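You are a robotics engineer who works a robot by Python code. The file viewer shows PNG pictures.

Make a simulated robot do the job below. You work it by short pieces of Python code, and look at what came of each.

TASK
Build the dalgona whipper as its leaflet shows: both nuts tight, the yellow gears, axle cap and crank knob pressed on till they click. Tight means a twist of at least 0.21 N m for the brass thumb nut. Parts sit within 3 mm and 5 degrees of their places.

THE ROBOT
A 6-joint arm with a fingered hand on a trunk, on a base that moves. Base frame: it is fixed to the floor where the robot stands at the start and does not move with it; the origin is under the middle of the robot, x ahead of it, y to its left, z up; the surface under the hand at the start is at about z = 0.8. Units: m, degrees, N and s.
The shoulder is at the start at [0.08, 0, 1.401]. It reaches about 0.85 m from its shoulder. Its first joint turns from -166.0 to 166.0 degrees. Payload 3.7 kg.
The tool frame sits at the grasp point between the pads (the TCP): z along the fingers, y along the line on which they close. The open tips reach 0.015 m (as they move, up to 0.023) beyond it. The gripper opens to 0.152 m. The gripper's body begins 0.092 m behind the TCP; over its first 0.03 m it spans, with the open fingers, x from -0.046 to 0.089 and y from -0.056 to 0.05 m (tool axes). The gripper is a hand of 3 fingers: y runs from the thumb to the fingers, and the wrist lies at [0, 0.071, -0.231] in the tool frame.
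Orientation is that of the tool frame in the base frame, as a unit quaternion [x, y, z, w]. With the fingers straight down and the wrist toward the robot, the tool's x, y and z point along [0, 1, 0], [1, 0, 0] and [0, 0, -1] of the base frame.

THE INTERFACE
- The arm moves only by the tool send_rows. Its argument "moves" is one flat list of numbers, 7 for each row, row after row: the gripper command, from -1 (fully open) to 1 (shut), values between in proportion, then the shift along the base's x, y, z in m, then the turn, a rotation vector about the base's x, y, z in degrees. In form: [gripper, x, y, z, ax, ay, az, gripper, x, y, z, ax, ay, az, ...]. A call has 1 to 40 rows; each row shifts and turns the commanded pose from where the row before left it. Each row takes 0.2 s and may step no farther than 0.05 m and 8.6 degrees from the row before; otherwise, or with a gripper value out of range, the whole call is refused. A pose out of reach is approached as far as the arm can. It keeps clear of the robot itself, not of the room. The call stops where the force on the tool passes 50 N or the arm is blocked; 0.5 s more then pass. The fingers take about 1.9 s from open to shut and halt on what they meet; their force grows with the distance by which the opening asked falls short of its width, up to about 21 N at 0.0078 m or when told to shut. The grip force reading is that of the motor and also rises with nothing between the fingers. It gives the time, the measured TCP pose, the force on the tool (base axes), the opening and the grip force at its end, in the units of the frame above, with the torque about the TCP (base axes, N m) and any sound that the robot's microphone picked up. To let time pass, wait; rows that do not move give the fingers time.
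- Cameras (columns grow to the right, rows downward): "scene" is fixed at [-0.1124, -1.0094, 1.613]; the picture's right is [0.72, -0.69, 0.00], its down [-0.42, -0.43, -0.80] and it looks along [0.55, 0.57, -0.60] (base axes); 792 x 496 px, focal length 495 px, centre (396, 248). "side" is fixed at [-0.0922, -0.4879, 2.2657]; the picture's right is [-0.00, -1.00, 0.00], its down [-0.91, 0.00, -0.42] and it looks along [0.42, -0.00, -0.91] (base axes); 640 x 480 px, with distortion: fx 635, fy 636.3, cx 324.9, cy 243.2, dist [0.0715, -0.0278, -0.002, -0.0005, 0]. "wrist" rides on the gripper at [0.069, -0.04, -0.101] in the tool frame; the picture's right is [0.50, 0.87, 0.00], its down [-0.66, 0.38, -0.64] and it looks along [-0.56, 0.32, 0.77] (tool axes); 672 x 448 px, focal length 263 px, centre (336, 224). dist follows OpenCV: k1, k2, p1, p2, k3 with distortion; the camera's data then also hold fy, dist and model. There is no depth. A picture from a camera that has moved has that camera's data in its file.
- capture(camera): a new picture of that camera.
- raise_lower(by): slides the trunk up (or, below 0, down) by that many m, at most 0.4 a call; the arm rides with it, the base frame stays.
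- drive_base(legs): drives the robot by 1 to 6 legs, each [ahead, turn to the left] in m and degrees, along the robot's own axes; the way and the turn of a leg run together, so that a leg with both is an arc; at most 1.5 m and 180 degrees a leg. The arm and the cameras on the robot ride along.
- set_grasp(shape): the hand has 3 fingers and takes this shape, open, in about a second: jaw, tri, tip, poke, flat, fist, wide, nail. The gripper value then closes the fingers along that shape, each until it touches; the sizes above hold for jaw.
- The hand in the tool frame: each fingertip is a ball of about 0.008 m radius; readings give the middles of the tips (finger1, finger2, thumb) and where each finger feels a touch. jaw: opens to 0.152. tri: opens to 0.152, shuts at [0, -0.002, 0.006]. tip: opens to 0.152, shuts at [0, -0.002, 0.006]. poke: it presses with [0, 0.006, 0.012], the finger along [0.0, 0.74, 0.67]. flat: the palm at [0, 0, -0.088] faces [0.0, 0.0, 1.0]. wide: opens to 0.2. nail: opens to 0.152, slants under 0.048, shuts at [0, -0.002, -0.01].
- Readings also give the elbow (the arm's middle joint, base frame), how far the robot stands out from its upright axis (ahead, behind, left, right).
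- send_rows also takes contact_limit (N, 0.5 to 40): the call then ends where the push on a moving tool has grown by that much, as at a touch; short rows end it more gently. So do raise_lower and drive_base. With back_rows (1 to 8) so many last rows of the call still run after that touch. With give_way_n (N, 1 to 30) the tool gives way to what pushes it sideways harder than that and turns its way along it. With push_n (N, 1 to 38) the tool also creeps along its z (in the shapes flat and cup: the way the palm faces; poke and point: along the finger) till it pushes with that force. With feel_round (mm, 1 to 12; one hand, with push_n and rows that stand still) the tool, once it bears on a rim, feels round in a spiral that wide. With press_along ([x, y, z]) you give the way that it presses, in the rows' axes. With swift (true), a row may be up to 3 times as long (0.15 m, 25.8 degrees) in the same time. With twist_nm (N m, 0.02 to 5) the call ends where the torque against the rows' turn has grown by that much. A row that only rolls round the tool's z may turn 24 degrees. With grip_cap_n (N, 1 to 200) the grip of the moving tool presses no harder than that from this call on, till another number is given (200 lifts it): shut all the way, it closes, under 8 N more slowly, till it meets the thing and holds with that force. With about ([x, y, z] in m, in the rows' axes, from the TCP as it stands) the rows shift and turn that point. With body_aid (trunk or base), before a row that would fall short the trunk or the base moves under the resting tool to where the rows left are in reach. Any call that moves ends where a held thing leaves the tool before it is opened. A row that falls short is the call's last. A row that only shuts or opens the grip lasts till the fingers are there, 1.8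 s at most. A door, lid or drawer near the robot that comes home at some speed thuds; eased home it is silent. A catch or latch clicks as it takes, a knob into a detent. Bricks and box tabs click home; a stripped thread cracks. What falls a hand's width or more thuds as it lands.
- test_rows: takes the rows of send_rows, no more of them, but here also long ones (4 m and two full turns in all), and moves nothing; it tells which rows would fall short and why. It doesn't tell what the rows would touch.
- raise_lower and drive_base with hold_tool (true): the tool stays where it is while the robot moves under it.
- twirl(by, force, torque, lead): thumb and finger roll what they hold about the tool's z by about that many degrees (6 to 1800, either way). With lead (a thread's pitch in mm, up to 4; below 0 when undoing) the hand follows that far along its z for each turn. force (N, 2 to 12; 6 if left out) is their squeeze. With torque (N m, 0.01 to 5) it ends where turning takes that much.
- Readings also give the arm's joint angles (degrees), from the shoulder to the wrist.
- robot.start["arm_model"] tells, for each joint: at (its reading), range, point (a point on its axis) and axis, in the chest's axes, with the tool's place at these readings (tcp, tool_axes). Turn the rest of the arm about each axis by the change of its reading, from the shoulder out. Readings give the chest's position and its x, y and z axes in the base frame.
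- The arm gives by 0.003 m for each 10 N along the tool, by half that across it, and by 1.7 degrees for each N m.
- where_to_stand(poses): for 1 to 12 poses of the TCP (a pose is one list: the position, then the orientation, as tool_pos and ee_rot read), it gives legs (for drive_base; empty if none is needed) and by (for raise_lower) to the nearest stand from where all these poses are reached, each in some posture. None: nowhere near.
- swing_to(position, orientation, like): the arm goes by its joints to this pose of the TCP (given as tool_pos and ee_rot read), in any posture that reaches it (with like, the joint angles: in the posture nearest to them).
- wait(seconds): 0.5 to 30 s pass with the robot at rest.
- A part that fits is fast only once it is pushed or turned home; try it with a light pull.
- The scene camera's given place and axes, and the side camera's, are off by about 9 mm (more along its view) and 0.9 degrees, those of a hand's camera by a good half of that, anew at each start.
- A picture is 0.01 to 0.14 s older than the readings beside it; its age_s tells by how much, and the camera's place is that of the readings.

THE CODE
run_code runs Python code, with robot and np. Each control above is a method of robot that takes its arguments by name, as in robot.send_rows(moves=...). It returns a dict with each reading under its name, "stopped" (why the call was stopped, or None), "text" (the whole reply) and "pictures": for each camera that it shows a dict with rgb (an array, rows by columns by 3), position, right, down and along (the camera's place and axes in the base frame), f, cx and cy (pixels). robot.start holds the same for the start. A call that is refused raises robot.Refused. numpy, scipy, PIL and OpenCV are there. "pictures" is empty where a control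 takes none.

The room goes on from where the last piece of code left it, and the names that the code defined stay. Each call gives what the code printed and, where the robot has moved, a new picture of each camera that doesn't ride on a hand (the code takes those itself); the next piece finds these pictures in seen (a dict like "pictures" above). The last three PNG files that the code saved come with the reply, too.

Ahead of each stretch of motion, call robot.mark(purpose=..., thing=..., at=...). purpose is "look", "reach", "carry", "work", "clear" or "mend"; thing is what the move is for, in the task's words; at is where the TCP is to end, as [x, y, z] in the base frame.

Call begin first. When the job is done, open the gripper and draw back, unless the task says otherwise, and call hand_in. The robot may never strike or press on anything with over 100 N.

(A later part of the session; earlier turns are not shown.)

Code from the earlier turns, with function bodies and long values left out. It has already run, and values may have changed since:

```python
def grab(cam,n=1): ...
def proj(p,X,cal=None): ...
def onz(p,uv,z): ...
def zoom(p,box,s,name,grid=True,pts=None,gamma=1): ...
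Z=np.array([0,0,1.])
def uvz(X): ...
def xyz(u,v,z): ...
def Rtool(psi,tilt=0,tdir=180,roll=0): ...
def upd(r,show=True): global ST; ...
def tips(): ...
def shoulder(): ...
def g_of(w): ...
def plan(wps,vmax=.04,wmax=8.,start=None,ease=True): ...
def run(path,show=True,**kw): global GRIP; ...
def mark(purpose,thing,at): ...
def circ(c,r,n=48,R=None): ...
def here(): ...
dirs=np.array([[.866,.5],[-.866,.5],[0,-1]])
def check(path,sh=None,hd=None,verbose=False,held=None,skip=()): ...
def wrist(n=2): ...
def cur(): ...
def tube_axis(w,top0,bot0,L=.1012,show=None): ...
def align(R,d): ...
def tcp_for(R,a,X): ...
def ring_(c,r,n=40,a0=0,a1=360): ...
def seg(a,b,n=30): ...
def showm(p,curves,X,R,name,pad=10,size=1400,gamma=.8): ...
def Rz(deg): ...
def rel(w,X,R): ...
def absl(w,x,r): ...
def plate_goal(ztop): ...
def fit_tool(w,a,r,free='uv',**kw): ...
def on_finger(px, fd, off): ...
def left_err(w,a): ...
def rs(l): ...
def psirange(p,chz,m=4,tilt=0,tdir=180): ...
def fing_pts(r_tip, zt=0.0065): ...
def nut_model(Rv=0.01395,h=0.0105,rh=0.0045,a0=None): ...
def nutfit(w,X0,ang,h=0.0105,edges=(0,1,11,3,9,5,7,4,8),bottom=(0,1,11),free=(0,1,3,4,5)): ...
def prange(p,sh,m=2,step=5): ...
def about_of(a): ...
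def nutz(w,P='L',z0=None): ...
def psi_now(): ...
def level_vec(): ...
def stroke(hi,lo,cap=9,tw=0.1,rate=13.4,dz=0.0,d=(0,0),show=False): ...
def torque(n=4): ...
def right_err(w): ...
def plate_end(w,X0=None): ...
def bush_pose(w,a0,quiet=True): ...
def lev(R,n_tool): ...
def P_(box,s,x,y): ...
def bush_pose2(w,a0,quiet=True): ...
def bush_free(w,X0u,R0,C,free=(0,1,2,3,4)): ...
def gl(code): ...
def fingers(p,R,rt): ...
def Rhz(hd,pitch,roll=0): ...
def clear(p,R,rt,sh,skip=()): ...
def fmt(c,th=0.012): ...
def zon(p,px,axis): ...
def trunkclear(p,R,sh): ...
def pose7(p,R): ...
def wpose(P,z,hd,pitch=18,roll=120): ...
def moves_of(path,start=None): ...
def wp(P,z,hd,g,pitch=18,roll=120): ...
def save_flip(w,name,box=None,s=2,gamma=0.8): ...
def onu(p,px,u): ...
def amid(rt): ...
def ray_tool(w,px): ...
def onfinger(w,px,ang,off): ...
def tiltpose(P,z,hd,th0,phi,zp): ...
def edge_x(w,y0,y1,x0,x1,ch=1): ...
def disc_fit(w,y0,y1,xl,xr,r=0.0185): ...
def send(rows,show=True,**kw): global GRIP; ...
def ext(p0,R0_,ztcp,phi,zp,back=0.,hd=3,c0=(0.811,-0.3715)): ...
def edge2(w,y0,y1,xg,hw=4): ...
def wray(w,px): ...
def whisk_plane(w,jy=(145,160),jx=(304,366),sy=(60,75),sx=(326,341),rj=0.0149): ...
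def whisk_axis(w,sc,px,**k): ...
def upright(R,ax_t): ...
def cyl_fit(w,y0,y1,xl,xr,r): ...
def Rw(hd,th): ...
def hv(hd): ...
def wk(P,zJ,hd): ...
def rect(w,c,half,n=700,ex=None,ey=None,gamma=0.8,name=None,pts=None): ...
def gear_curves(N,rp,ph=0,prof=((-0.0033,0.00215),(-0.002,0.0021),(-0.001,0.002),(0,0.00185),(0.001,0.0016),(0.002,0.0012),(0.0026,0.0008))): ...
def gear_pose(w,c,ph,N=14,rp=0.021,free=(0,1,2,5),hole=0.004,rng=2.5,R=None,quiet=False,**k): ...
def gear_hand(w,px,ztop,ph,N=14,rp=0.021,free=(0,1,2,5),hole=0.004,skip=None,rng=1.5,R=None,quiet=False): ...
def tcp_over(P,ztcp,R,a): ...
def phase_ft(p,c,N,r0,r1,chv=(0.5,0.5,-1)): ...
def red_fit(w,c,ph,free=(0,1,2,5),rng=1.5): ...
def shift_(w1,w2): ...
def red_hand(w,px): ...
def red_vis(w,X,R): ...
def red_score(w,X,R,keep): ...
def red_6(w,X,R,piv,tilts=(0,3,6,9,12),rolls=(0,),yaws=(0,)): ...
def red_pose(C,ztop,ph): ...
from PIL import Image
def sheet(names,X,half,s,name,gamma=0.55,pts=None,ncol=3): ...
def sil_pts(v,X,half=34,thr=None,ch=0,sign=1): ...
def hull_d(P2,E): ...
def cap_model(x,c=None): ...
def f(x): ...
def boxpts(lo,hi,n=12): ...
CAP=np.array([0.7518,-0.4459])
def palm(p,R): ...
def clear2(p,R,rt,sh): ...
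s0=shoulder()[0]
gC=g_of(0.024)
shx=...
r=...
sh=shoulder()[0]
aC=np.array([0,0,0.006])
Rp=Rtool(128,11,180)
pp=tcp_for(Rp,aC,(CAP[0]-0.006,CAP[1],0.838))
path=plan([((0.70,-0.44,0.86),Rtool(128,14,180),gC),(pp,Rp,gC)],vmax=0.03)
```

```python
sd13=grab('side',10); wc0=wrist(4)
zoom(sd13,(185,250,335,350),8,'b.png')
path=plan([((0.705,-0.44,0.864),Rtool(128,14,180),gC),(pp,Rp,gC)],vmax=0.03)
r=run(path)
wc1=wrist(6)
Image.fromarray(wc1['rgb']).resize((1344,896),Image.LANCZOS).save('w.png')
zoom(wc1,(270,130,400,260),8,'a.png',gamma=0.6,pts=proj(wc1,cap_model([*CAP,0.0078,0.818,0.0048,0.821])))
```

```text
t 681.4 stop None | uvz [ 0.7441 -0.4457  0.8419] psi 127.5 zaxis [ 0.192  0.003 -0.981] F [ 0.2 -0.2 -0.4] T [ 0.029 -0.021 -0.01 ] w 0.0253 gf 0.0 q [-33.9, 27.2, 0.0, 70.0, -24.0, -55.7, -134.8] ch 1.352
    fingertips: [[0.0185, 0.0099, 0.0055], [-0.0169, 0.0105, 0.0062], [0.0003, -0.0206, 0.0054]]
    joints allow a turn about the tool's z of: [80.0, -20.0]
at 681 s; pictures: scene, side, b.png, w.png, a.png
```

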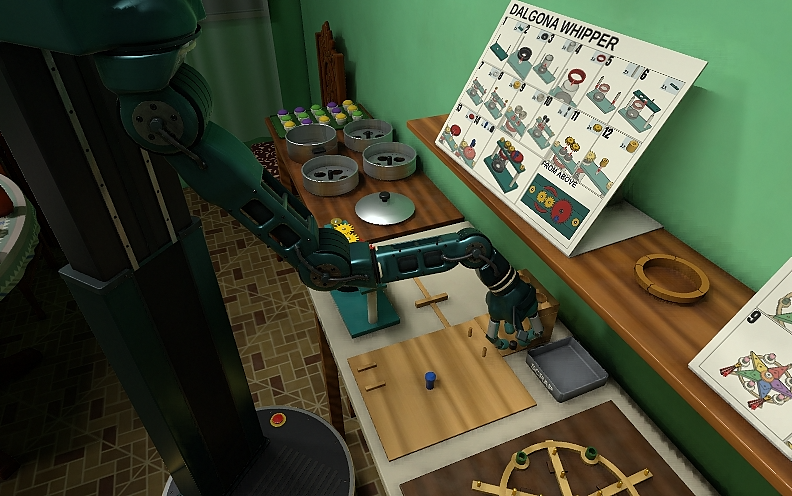

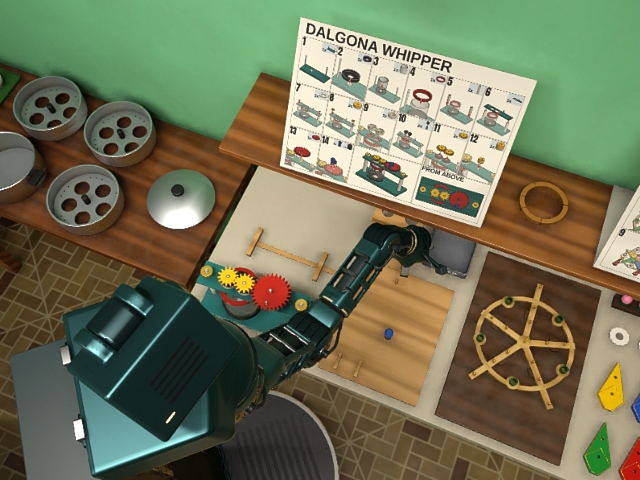

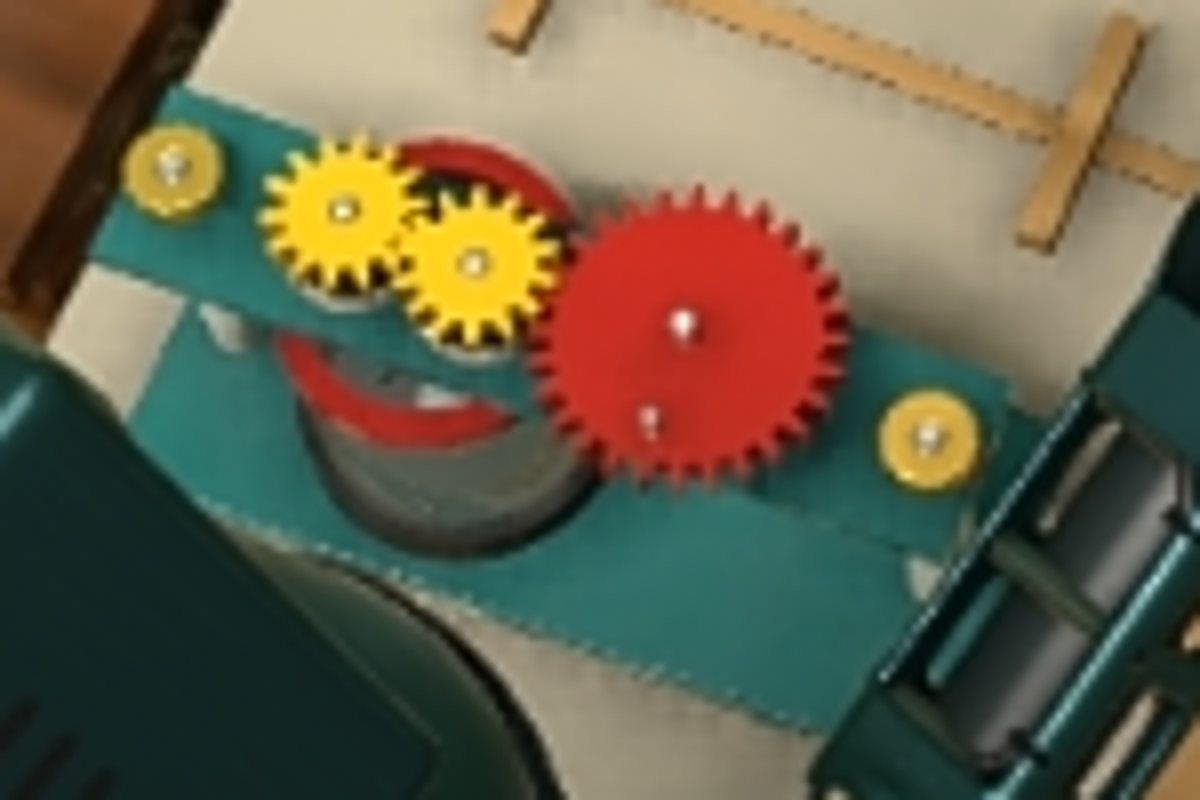

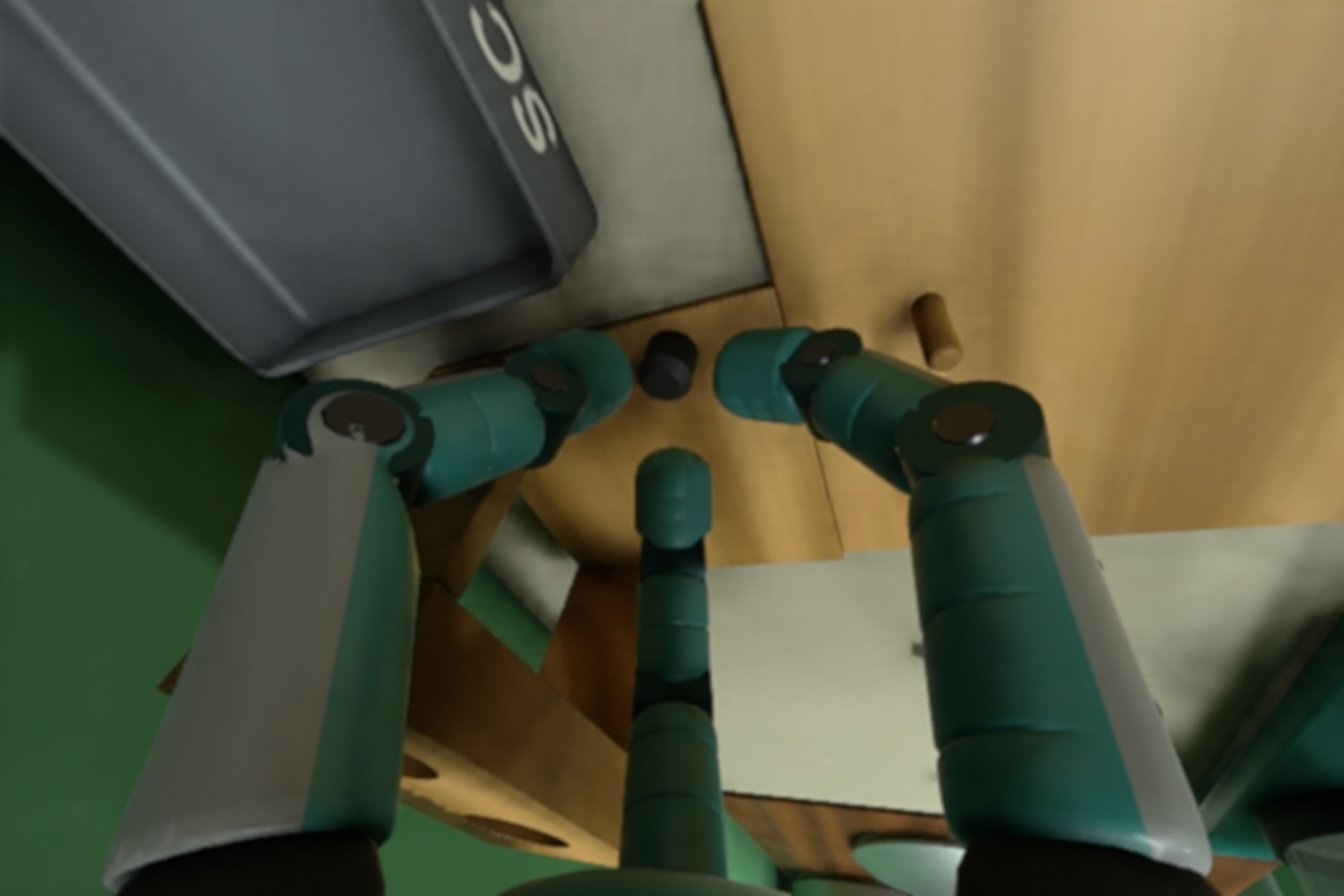

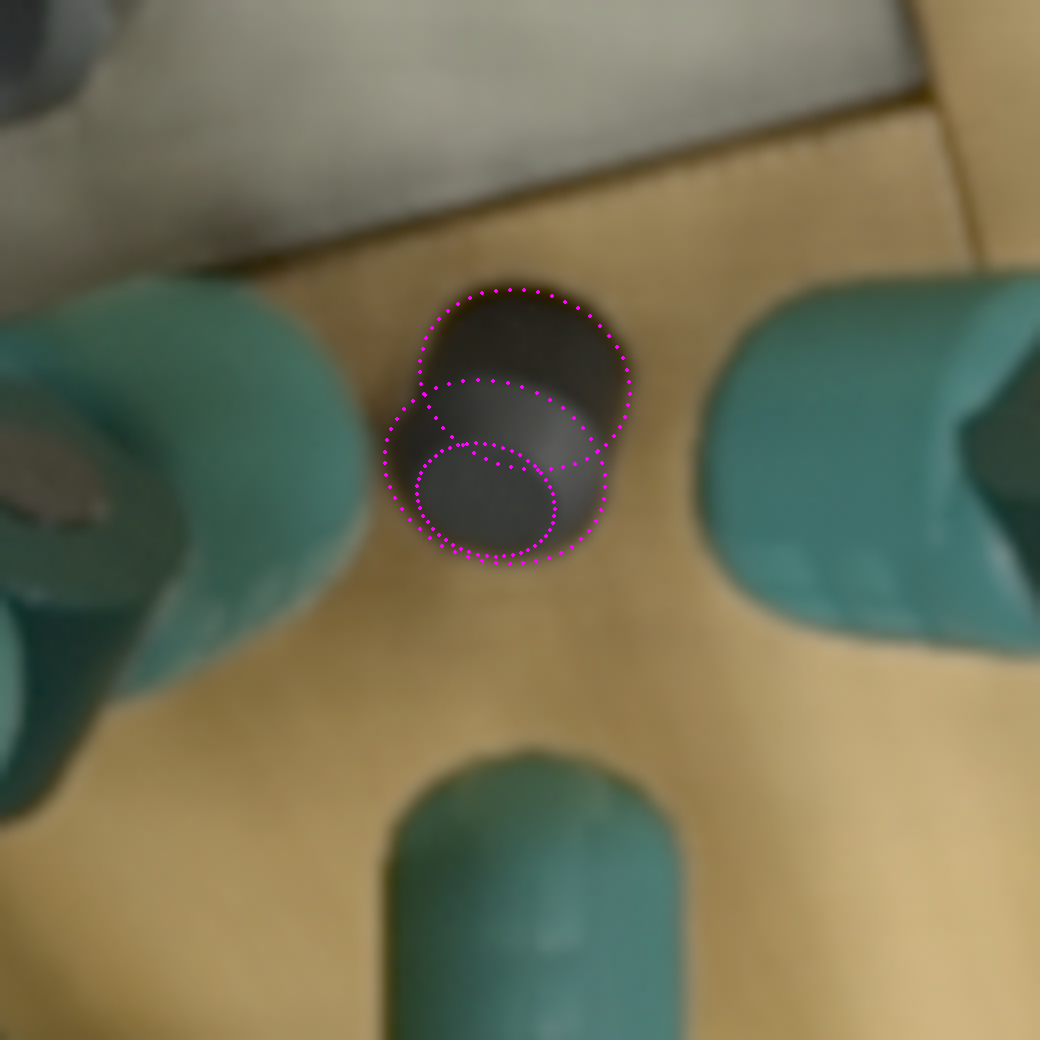

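```python
Rg=Rtool(130,3.5,190)
p1=tcp_for(Rtool(129,7,185),aC,(CAP[0]-0.0008,CAP[1],0.826))
p2=tcp_for(Rg,aC,(CAP[0],CAP[1],0.8185))
p3=tcp_for(Rg,aC,(CAP[0],CAP[1],0.8145))
path=plan([(p1,Rtool(129,7,185),gC),(p2,Rg,g_of(0.022)),(p3,Rg,g_of(0.022))],vmax=0.004,wmax=2.0)
for p,R,g in path:
    c=clear2(p,R,0.0195,sh); print(uvz(p).round(4),c[0].round(0),{k:round(v*1000,1) for k,v in c[1].items() if v<0.012})
path=[(p,R,gC) for p,R,g in path]
r=run(path,contact_limit=2)
wc2=wrist(6)
zoom(wc2,(270,150,400,280),8,'a.png',gamma=0.6,pts=proj(wc2,cap_model([*CAP,0.0078,0.818,0.0048,0.821])))
print(uvz(tips()))
```

```text
[ 0.7454 -0.446   0.8407] [ -34.   28.    0.   68.  -24.  -55. -135.] {'rtop': np.float64(10.1), 'rwall': np.float64(10.1)}
[ 0.7478 -0.446   0.8376] [ -34.   29.    0.   66.  -24.  -55. -135.] {'rtop': np.float64(7.1), 'rwall': np.float64(7.7)}
[ 0.7496 -0.446   0.8341] [ -34.   31.    0.   63.  -25.  -55. -135.] {'rtop': np.float64(5.3), 'rwall': np.float64(5.8), 'bin': np.float64(10.6)}
[ 0.7507 -0.446   0.8303] [ -35.   32.    0.   59.  -25.  -55. -135.] {'rtop': np.float64(4.6), 'rwall': np.float64(4.5), 'bin': np.float64(8.5)}
[ 0.7513 -0.446   0.8264] [ -35.   34.    0.   56.  -25.  -54. -135.] {'rtop': np.float64(2.7), 'rwall': np.float64(3.5), 'bin': np.float64(5.9)}
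[ 0.7514 -0.446   0.8225] [ -35.   35.    0.   53.  -25.  -54. -135.] {'rtop': np.float64(3.0), 'rwall': np.float64(3.2), 'bin': np.float64(3.6)}
[ 0.7514 -0.446   0.8205] [ -35.   35.    0.   53.  -26.  -53. -135.] {'rtop': np.float64(1.7), 'rwall': np.float64(3.2), 'bin': np.float64(2.8)}
t 683.0 stop None | uvz [ 0.7527 -0.4456  0.8229] psi 130.1 zaxis [ 0.063  0.007 -0.998] F [ 0.2 -0.   1.2] T [-0.026  0.012  0.01 ] w 0.0251 gf 0.1 q [-34.7, 35.2, 0.0, 53.3, -25.4, -53.6, -135.6] ch 1.352
    fingertips: [[0.0176, 0.0104, 0.0061], [-0.0169, 0.0105, 0.0062], [0.0003, -0.0206, 0.0054]]
    touch: [[0.0147, 0.0099, 0.015], -, -]
    joints allow a turn about the tool's z of: [40.0, -20.0]
[[ 0.7324 -0.4495  0.8147]
 [ 0.7586 -0.4272  0.8164]
 [ 0.7655 -0.462   0.8174]]
at 683 s; pictures: scene, side, a.png
```

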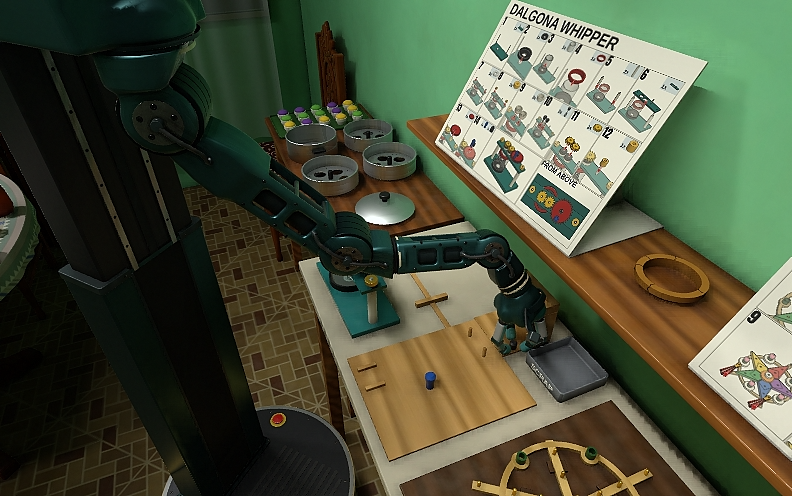

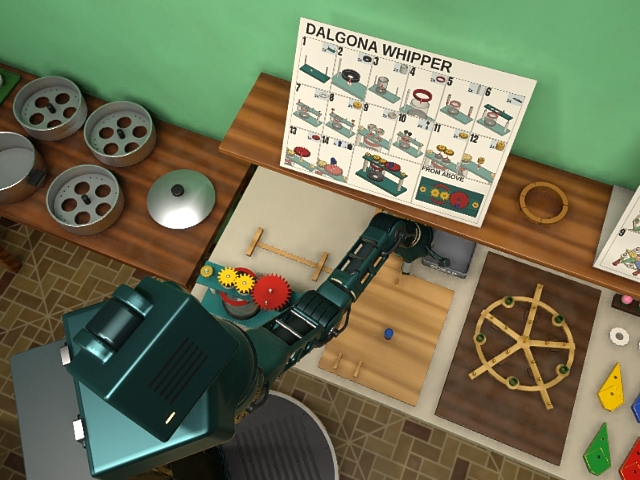

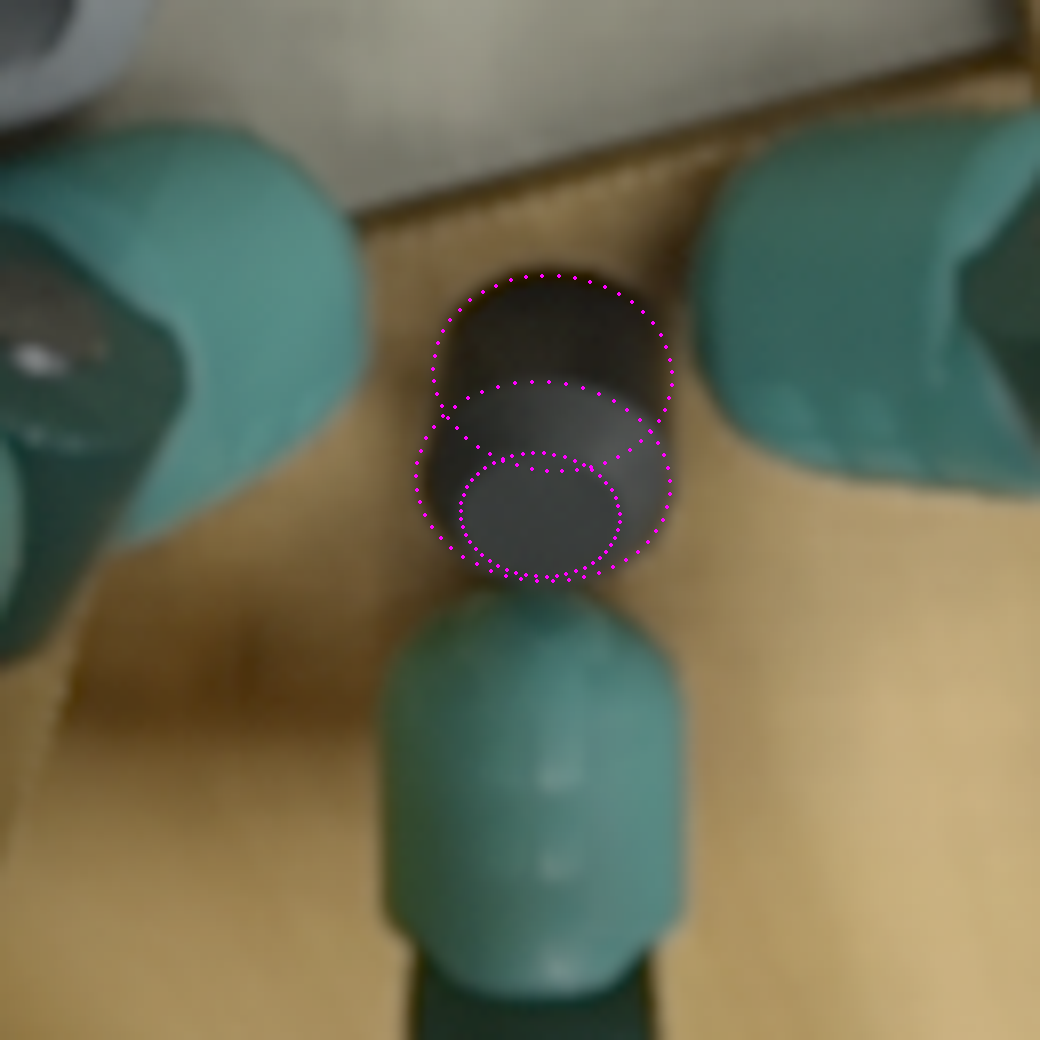

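```python
mark('reach','axle cap',(0.752,-0.4458,0.8215))
r=send([(gC,(-0.0005,0,-0.0008),(0,1.0,0)),(1,(0,0,0)),(1,(0,0,0))],grip_cap_n=5,push_n=3)
wc3=wrist(6)
zoom(wc3,(270,150,400,280),8,'a.png',gamma=0.6,pts=proj(wc3,cap_model([*CAP,0.0078,0.818,0.0048,0.821])))
print(uvz(tips())); print(r['text'][-900:])
```

```text
t 684.4 stop None | uvz [ 0.7514 -0.4462  0.8217] psi 129.8 zaxis [ 0.042  0.008 -0.999] F [ 0.1 -0.5  1.5] T [-0.033  0.03   0.01 ] w 0.0122 gf 5.1 q [-34.9, 36.1, 0.0, 51.7, -25.9, -54.2, -135.3] ch 1.352
    mean force: [-0.82, 0.29, 3.16]
    fingertips: [[0.012, 0.0069, 0.0065], [-0.0119, 0.007, 0.0059], [-0.0001, -0.013, 0.0061]]
    touch: [[0.0083, 0.0056, 0.0078], [-0.0057, 0.0054, 0.0042], [0.0009, -0.0074, 0.0046]]
    joints allow a turn about the tool's z of: [40.0, -20.0]
[[ 0.7377 -0.4482  0.8143]
 [ 0.7559 -0.4329  0.8158]
 [ 0.7597 -0.4558  0.8155]]
t: 684.4
tool_pos: [0.5475, -0.6811, 0.8217]
ee_rot: [-0.168, 0.985, -0.007, 0.02]
contact_force: [-0.1, -0.5, 1.5]
mean force: [-0.82, 0.29, 3.16]
ft_torque: [-0.02, 0.04, 0.01]
grip_width: 0.0122
grip_force: 5.1
shape: tip
fingertips: [[0.012, 0.0069, 0.0065], [-0.0119, 0.007, 0.0059], [-0.0001, -0.013, 0.0061]]
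touch: [[0.0083, 0.0056, 0.0078], [-0.0057, 0.0054, 0.0042], [0.0009, -0.0074, 0.0046]]
joint angles: [-34.9, 36.1, 0.0, 51.7, -25.9, -54.2, -135.3]
elbow: [0.3023, -0.4632, 1.0957]
joints allow a turn about the tool's z of: [40.0, -20.0]
trunk travel left (down, up): [-0.711, 0.129]
robot x, y, heading: [0.0889, -0.2521, -70.9]
stands out: [0.618, 0.268, 0.342, 0.304]
chest position: [0.0893, -0.2528, 1.3523]
chest axes: [[0.3342, -0.9425, 0.0002], [0.9425, 0.3342, 0.0001], [-0.0002, 0.0002, 1.0]]
at 684 s; pictures: scene, side, a.png
```

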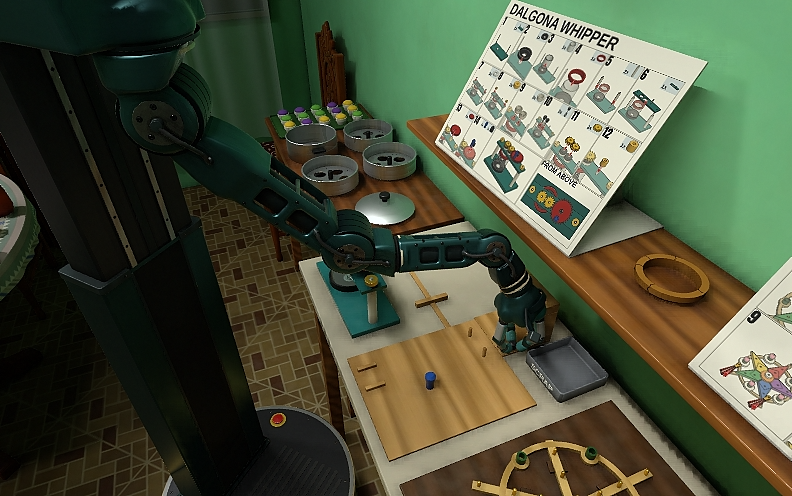

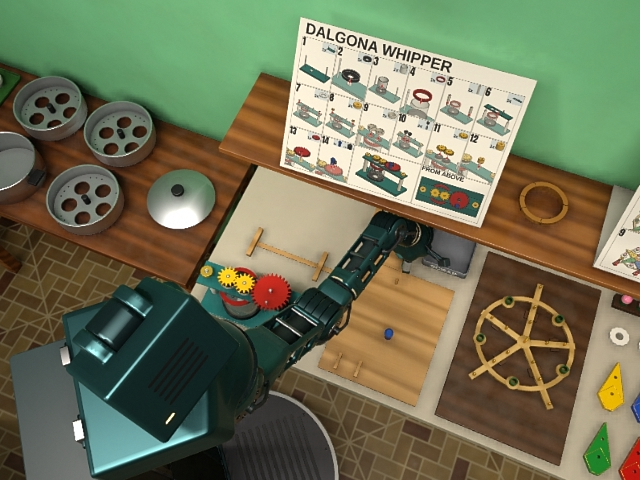

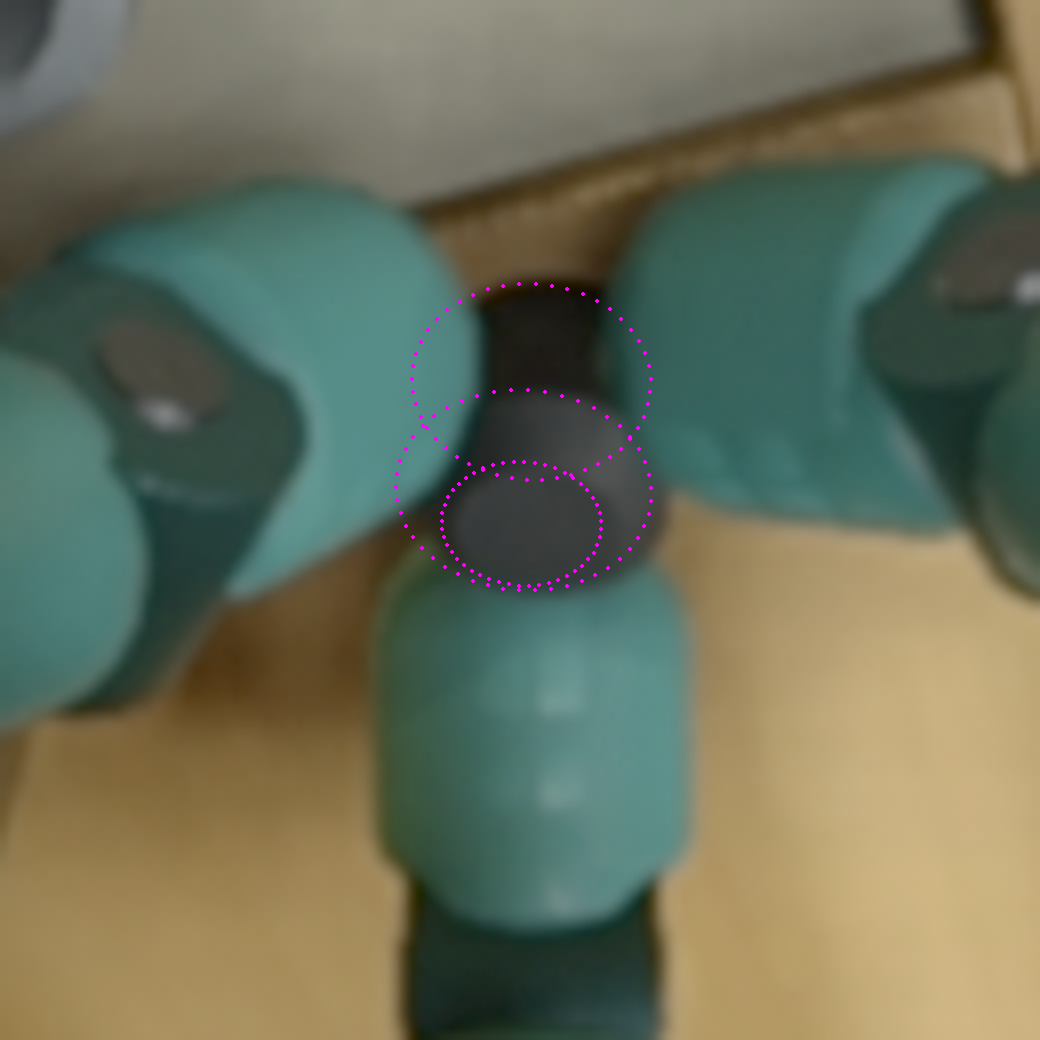

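```python
mark('carry','axle cap',(0.5088,-0.1932,0.975))
h=here()
path=plan([((h[0]-0.002,h[1],h[2]+0.004),Rtool(130,3.5,190),1),((h[0]-0.014,h[1]+0.002,h[2]+0.010),Rtool(130,4,190),1)],vmax=0.006)
r=run(path)
wc4=wrist(6)
box=(300,170,375,245)
A=zoom(wc3,box,9,None,gamma=0.55);B=zoom(wc4,box,9,None,gamma=0.55)
S=Image.new('RGB',(1350,675));S.paste(A,(0,0));S.paste(B,(675,0));S.save('a.png')
```

```text
t 685.8 stop None | uvz [ 0.7369 -0.4436  0.8313] psi 129.9 zaxis [ 0.07   0.011 -0.997] F [-0.2 -0.3 -0.1] T [-0.009 -0.004 -0.01 ] w 0.0122 gf 4.6 q [-34.4, 31.1, 0.0, 62.6, -23.7, -58.0, -138.1] ch 1.352
    fingertips: [[0.012, 0.0069, 0.0065], [-0.0119, 0.007, 0.0059], [-0.0001, -0.013, 0.0061]]
    touch: [[0.0066, 0.0041, 0.0053], [-0.0056, 0.0056, 0.0054], [0.0015, -0.0066, 0.0049]]
    joints allow a turn about the tool's z of: [60.0, -20.0]
at 686 s; pictures: scene, side, a.png
```

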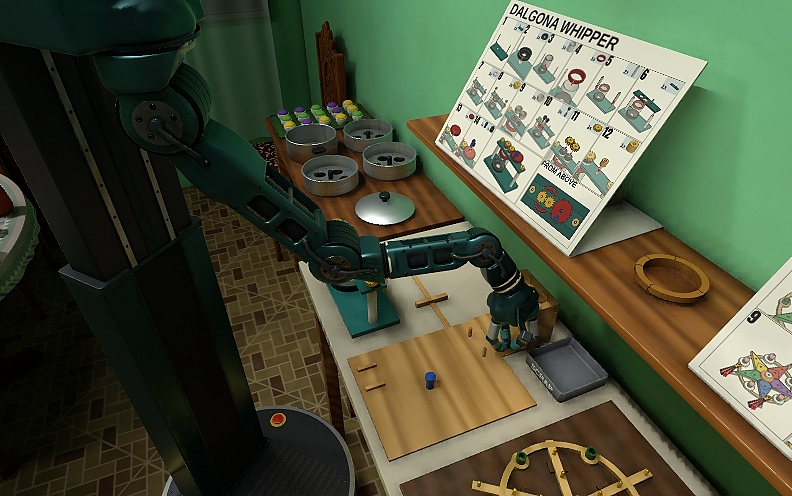

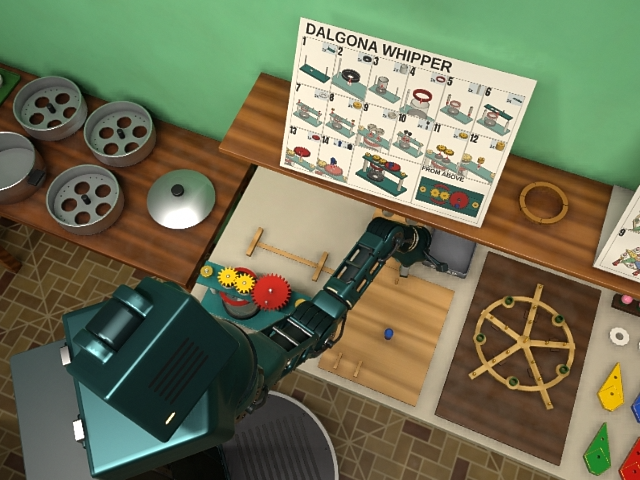

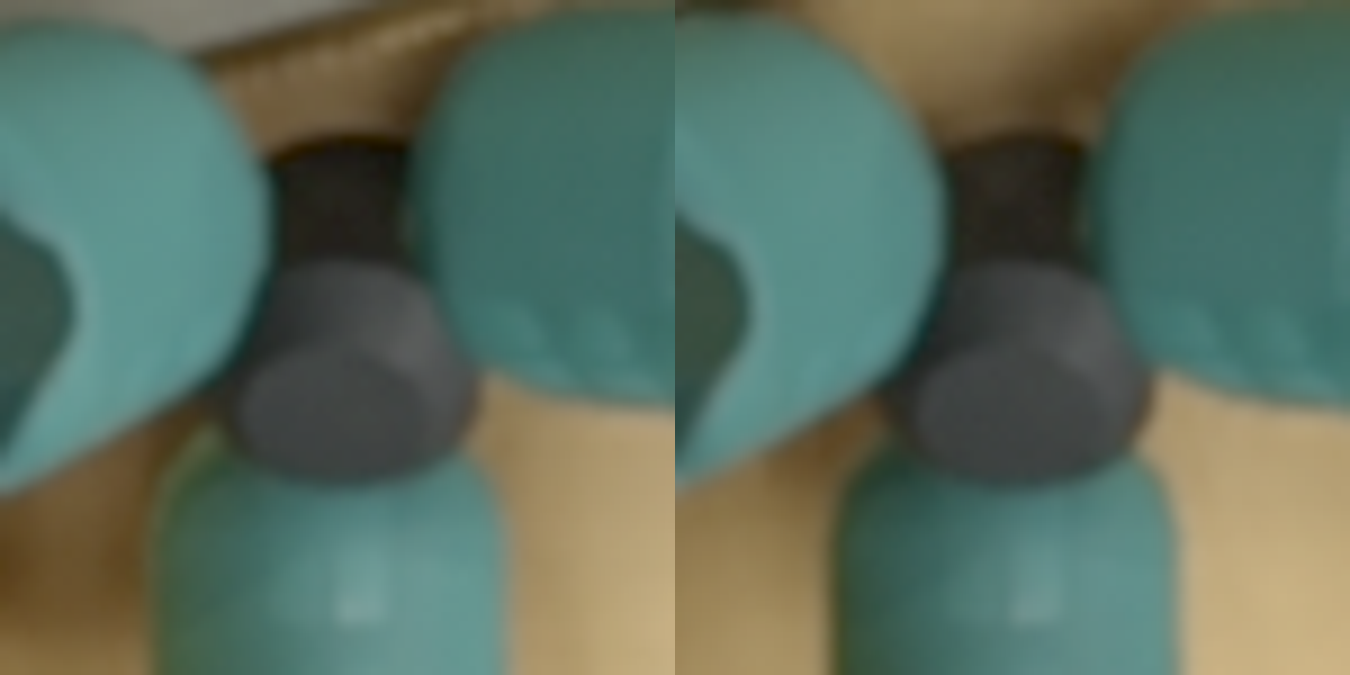

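```python
print(type(wc3['tool']),wc3['tool'])
p3_,R3_=wc3['tool'][0],wc3['tool'][1]
axC=R3_.T@(-Z)
tc=np.array([0,0.0003,0.006]); zc=uvz(p3_+R3_@tc)[2]
botC=tc+axC*(zc-0.8066); print('axis',axC,'bottom',botC, uvz(p3_+R3_@botC))
def cap_tool(bot,ax):
    e1=np.cross(ax,[0,1,0]); e1/=np.linalg.norm(e1); e2=np.cross(ax,e1); a=np.linspace(0,2*np.pi,40,endpoint=False); C=np.cos(a)[:,None]*e1+np.sin(a)[:,None]*e2
    return np.vstack([bot+0.0078*C,bot-ax*0.0114+0.0078*C,bot-ax*0.0144+0.0048*C])
def tproj(w,A): return proj(w,w['tool'][0]+A@w['tool'][1].T)
zoom(wc4,box,12,'a.png',gamma=0.55,pts=tproj(wc4,cap_tool(botC,axC)))
path=plan([((0.715,-0.438,0.858),Rtool(131,9,185),1),((0.645,-0.415,0.875),Rtool(134,18,180),1)],vmax=0.025)
for p,R,g in path:
    c=clear2(p,R,0.014,sh); print(uvz(p).round(4),c[0].round(0),{k:round(v*1000,1) for k,v in c[1].items() if v<0.025})
for dz in (0.04,0.08,0.125):
    c=clear2(path[-1][0]+Z*dz,path[-1][1],0.014,sh+Z*dz); print(dz,{k:round(v*1000,1) for k,v in c[1].items() if v<0.06})
```

```text
<class 'tuple'> (array([ 0.5473, -0.6807,  0.8214]), array([[-0.9427, -0.3309,  0.0427],
       [-0.3315,  0.9434, -0.0073],
       [-0.0379, -0.0211, -0.9991]]))
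axis [0.0379 0.0211 0.9991] bottom [0.0003 0.0005 0.0147] [ 0.7511 -0.4456  0.8066]
[ 0.7314 -0.4425  0.8402] [ -34.   28.    0.   69.  -23.  -60. -139.] {'rtop': np.float64(16.3), 'rwall': np.float64(16.3), 'bin': np.float64(20.4), 'peg2': np.float64(14.1)}
[ 0.717  -0.4386  0.8568] [ -34.   23.    0.   80.  -20.  -62. -142.] {'peg2': np.float64(15.5)}
[ 0.6973 -0.4326  0.8658] [ -33.   18.    0.   90.  -19.  -63. -144.] {'peg2': np.float64(17.2)}
[ 0.6767 -0.4259  0.8717] [ -33.   12.    0.   98.  -17.  -62. -145.] {}
[ 0.6556 -0.4187  0.8746] [ -32.    7.    0.  104.  -16.  -61. -145.] {}
[ 0.645 -0.415  0.875] [ -32.    5.    0.  107.  -16.  -60. -146.] {}
0.04 {}
0.08 {'shelf': np.float64(54.0)}
0.125 {'shelf': np.float64(35.1)}
at 686 s; pictures: a.png
```

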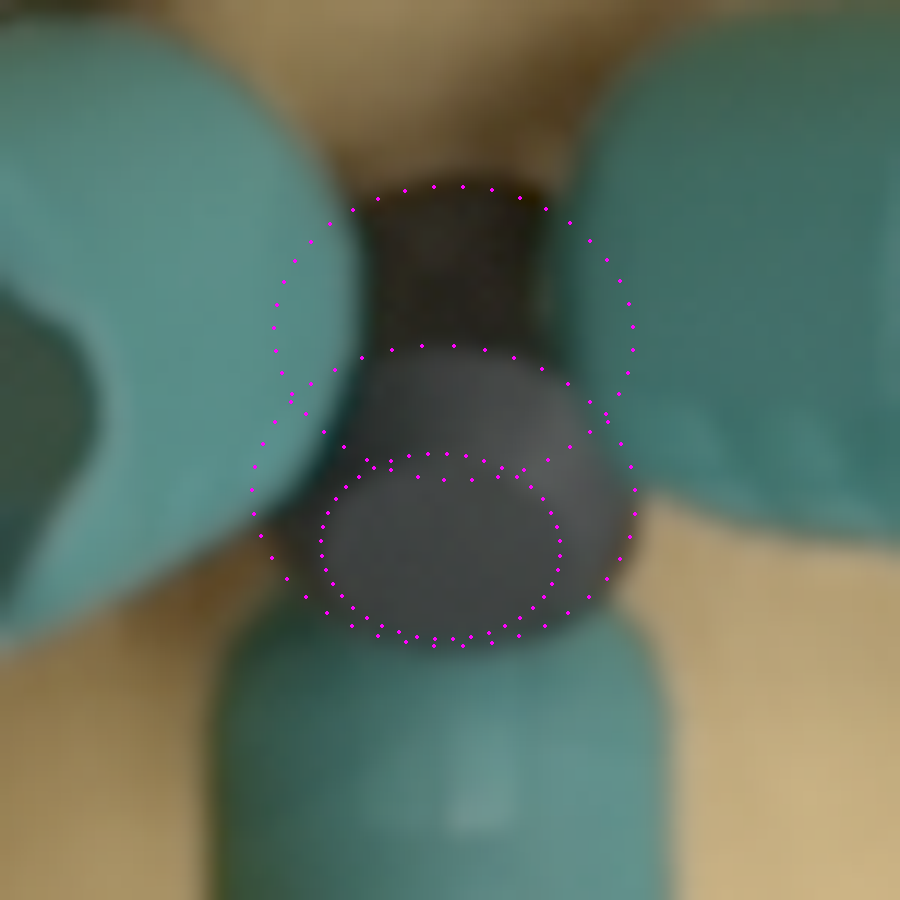

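```python
botC=np.array([0.0005,0.0005,0.0147])
r=run(path,show=False)
assert not r['stopped'],r['stopped']
r=robot.raise_lower(by=0.124); upd(r,True)
sh=shoulder()[0]
RA=upright(Rtool(160),axC); print(RA@axC)
pA=tcp_for(RA,botC,(0.509,-0.193,0.974))
path=plan([((0.55,-0.27,1.0),Rtool(152,5,180),1),(pA,RA,1)],vmax=0.035)
check(path,held=[((0,0,0.0075),0.0075)]); print(robot.test_rows(moves=moves_of(path))['text'][:200])
```

```text
t 689.5 stop None | uvz [ 0.6463 -0.4141  0.9997] psi 132.8 zaxis [ 0.307  0.003 -0.952] F [ 0.5 -0.3  0.3] T [-0.009 -0.004  0.02 ] w 0.013 gf 4.6 q [-32.1, 5.1, 0.0, 107.1, -15.5, -60.7, -146.1] ch 1.473
    fingertips: [[0.0127, 0.0068, 0.006], [-0.0118, 0.0072, 0.0045], [-0.0001, -0.013, 0.0061]]
    touch: [[0.0072, 0.004, 0.0053], [-0.0061, 0.0038, 0.006], [0.0005, -0.0074, 0.0055]]
[-0. -0. -1.]
rows 9 min shelf,table,obst,margin [ 0.037  0.227  0.011 20.77 ] {'axle': 0.011, 'pin': 0.017} max dq [6. 3. 0. 4. 2. 4. 3.] end q [ -73.   -9.    0.  126.  -26.  -84. -141.]
every row is in reach
fingertips at the last pose, as now bent (base frame): [[0.395, -0.365, 0.983], [0.411, -0.346, 0.985], [0.419, -0.368, 0.984]]
at 690 s; pictures: scene, side
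```

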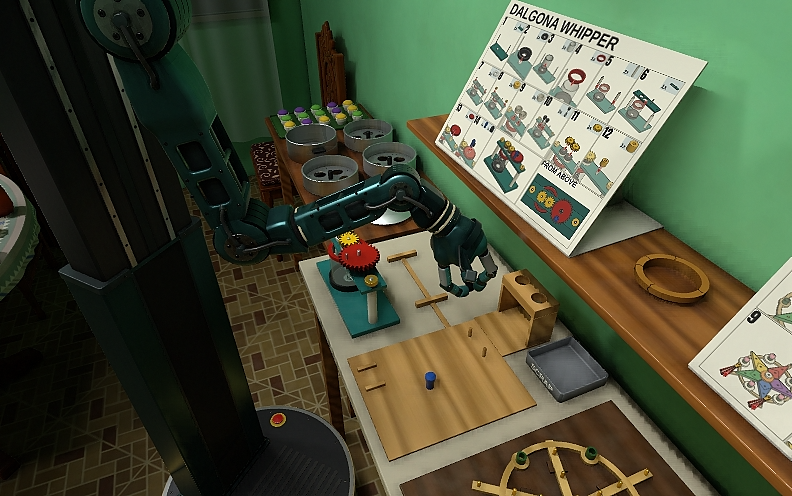

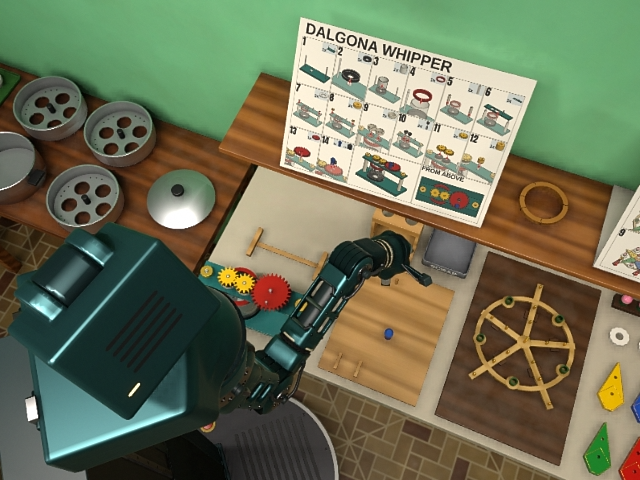

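```python
wc5=wrist(4)
pA=tcp_for(RA,botC,(0.509,-0.193,0.9825))
path=plan([((0.55,-0.27,1.0),Rtool(152,5,180),1),(pA,RA,1)],vmax=0.035)
r=run(path)
wc6=wrist(8)
Image.fromarray(wc6['rgb']).resize((1344,896),Image.LANCZOS).save('w.png')
P=np.vstack([tproj(wc6,cap_tool(botC,axC)),proj(wc6,circ((0.5088,-0.1932,0.9625),0.004,24)),proj(wc6,circ((0.5088,-0.1932,0.9487),0.004,24))])
box2=(290,140,390,240)
A=zoom(wc6,box2,7,None,gamma=0.6,pts=P);B=zoom(wc6,box2,7,None,gamma=0.6)
S=Image.new('RGB',(1400,700));S.paste(A,(0,0));S.paste(B,(700,0));S.save('a.png')
```

```text
t 691.8 stop None | uvz [ 0.5095 -0.1919  0.9981] psi 159.9 zaxis [ 0.032  0.024 -0.999] F [ 0.6  0.7 -0.9] T [-0.034 -0.023  0.03 ] w 0.0128 gf 5.4 q [-73.6, -8.3, 0.0, 127.2, -26.1, -85.9, -141.5] ch 1.473
    fingertips: [[0.0127, 0.0068, 0.006], [-0.0118, 0.0069, 0.0059], [-0.0001, -0.013, 0.0061]]
    touch: [[0.0069, 0.004, 0.0045], [-0.0058, 0.0047, 0.005], [0.0011, -0.0076, 0.0048]]
    joints allow a turn about the tool's z of: [50.0, -20.0]
at 692 s; pictures: scene, side, w.png, a.png
```

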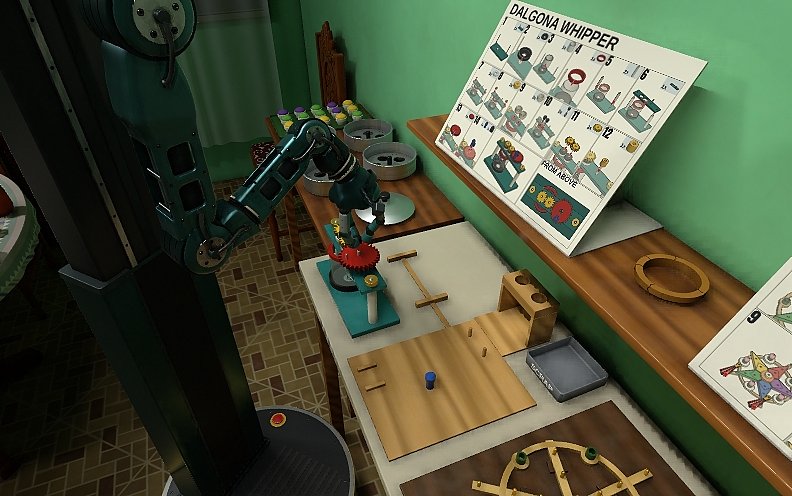

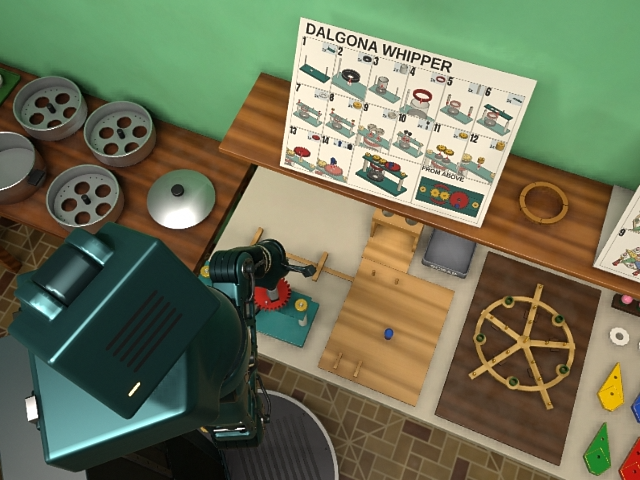

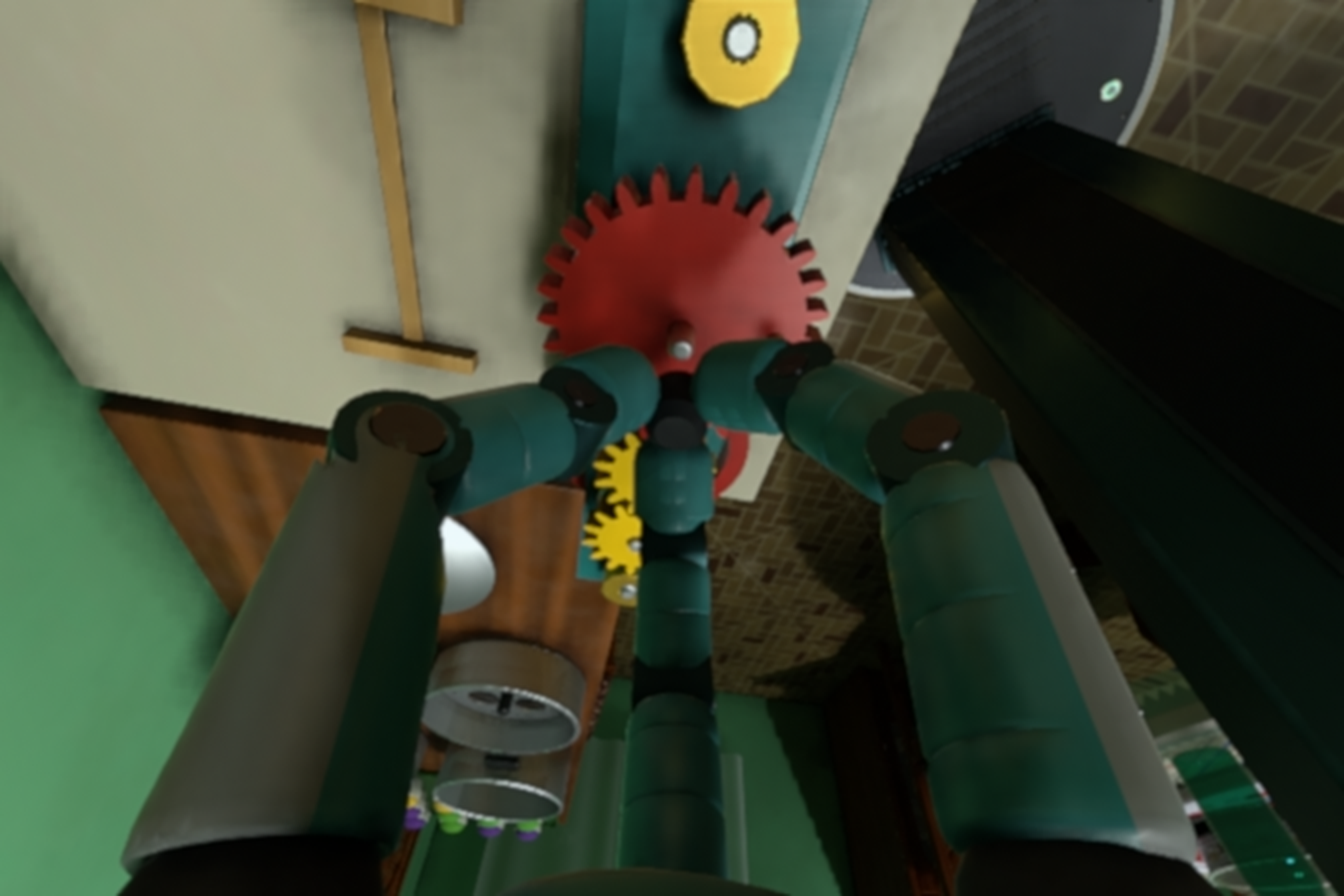

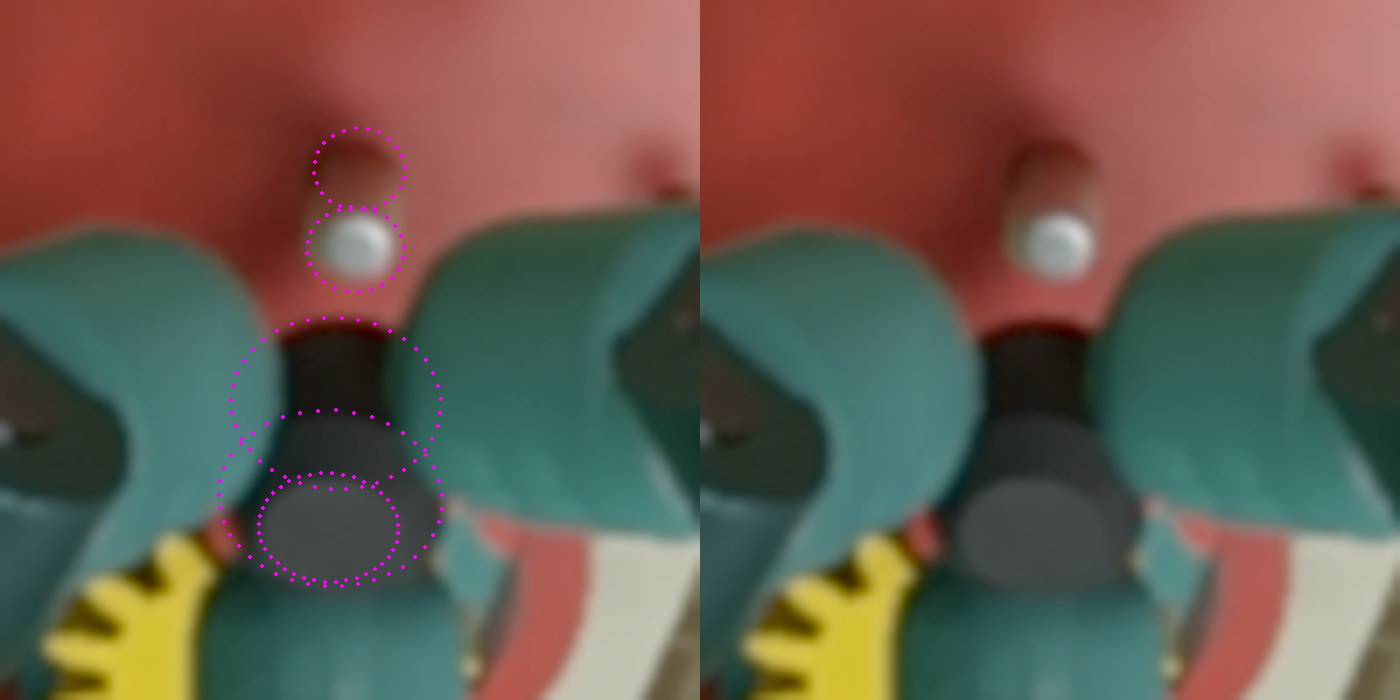

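```python
c,ph,R_,P=red_fit(wc6,(0.5088,-0.1932,0.9487),185.4); print(c,ph)
c,ph,R_,P=red_fit(wc6,c,ph,free=(0,1,2,3,4,5)); print(c,ph,'tilt',np.degrees(np.arccos(R_[2,2])))
px=np.array([290+357/7-.5,140+245/7-.5])
for z in (0.9615,0.9625,0.9635): print(z,uvz(onz(wc6,px,z)))
px2=np.array([290+356/7-.5,140+141/7-.5]); print('near foot edge',uvz(onz(wc6,px2,0.9487)))
print('cap bottom',uvz(wc6['tool'][0]+wc6['tool'][1]@botC), uvz(wc6['tool'][1]@axC))
print(uvz(cur()[0]),uvz(wc6['tool'][0]))
```

```text
track n [309] / 318 med 0.21 d [0.6 0.9 0.4 0.  0.  0.8]
[ 0.5091 -0.1922  0.9491] 185.44686716008167
track n [295] / 300 med 0.20 d [ -0.   -0.1  -0.1 -13.    4.1   0.6]
[ 0.5091 -0.1923  0.949 ] 185.47872915510507 tilt 0.7822073674865954
0.9615 [ 0.5087 -0.1931  0.9615]
0.9625 [ 0.5087 -0.1937  0.9625]
0.9635 [ 0.5088 -0.1943  0.9635]
near foot edge [ 0.5096 -0.1959  0.9487]
cap bottom [ 0.5095 -0.1921  0.9834] [-0.0001 -0.0047 -1.    ]
[ 0.5097 -0.1921  0.9981] [ 0.5097 -0.1921  0.9981]
at 692 s; pictures: none, as the robot has not moved
```

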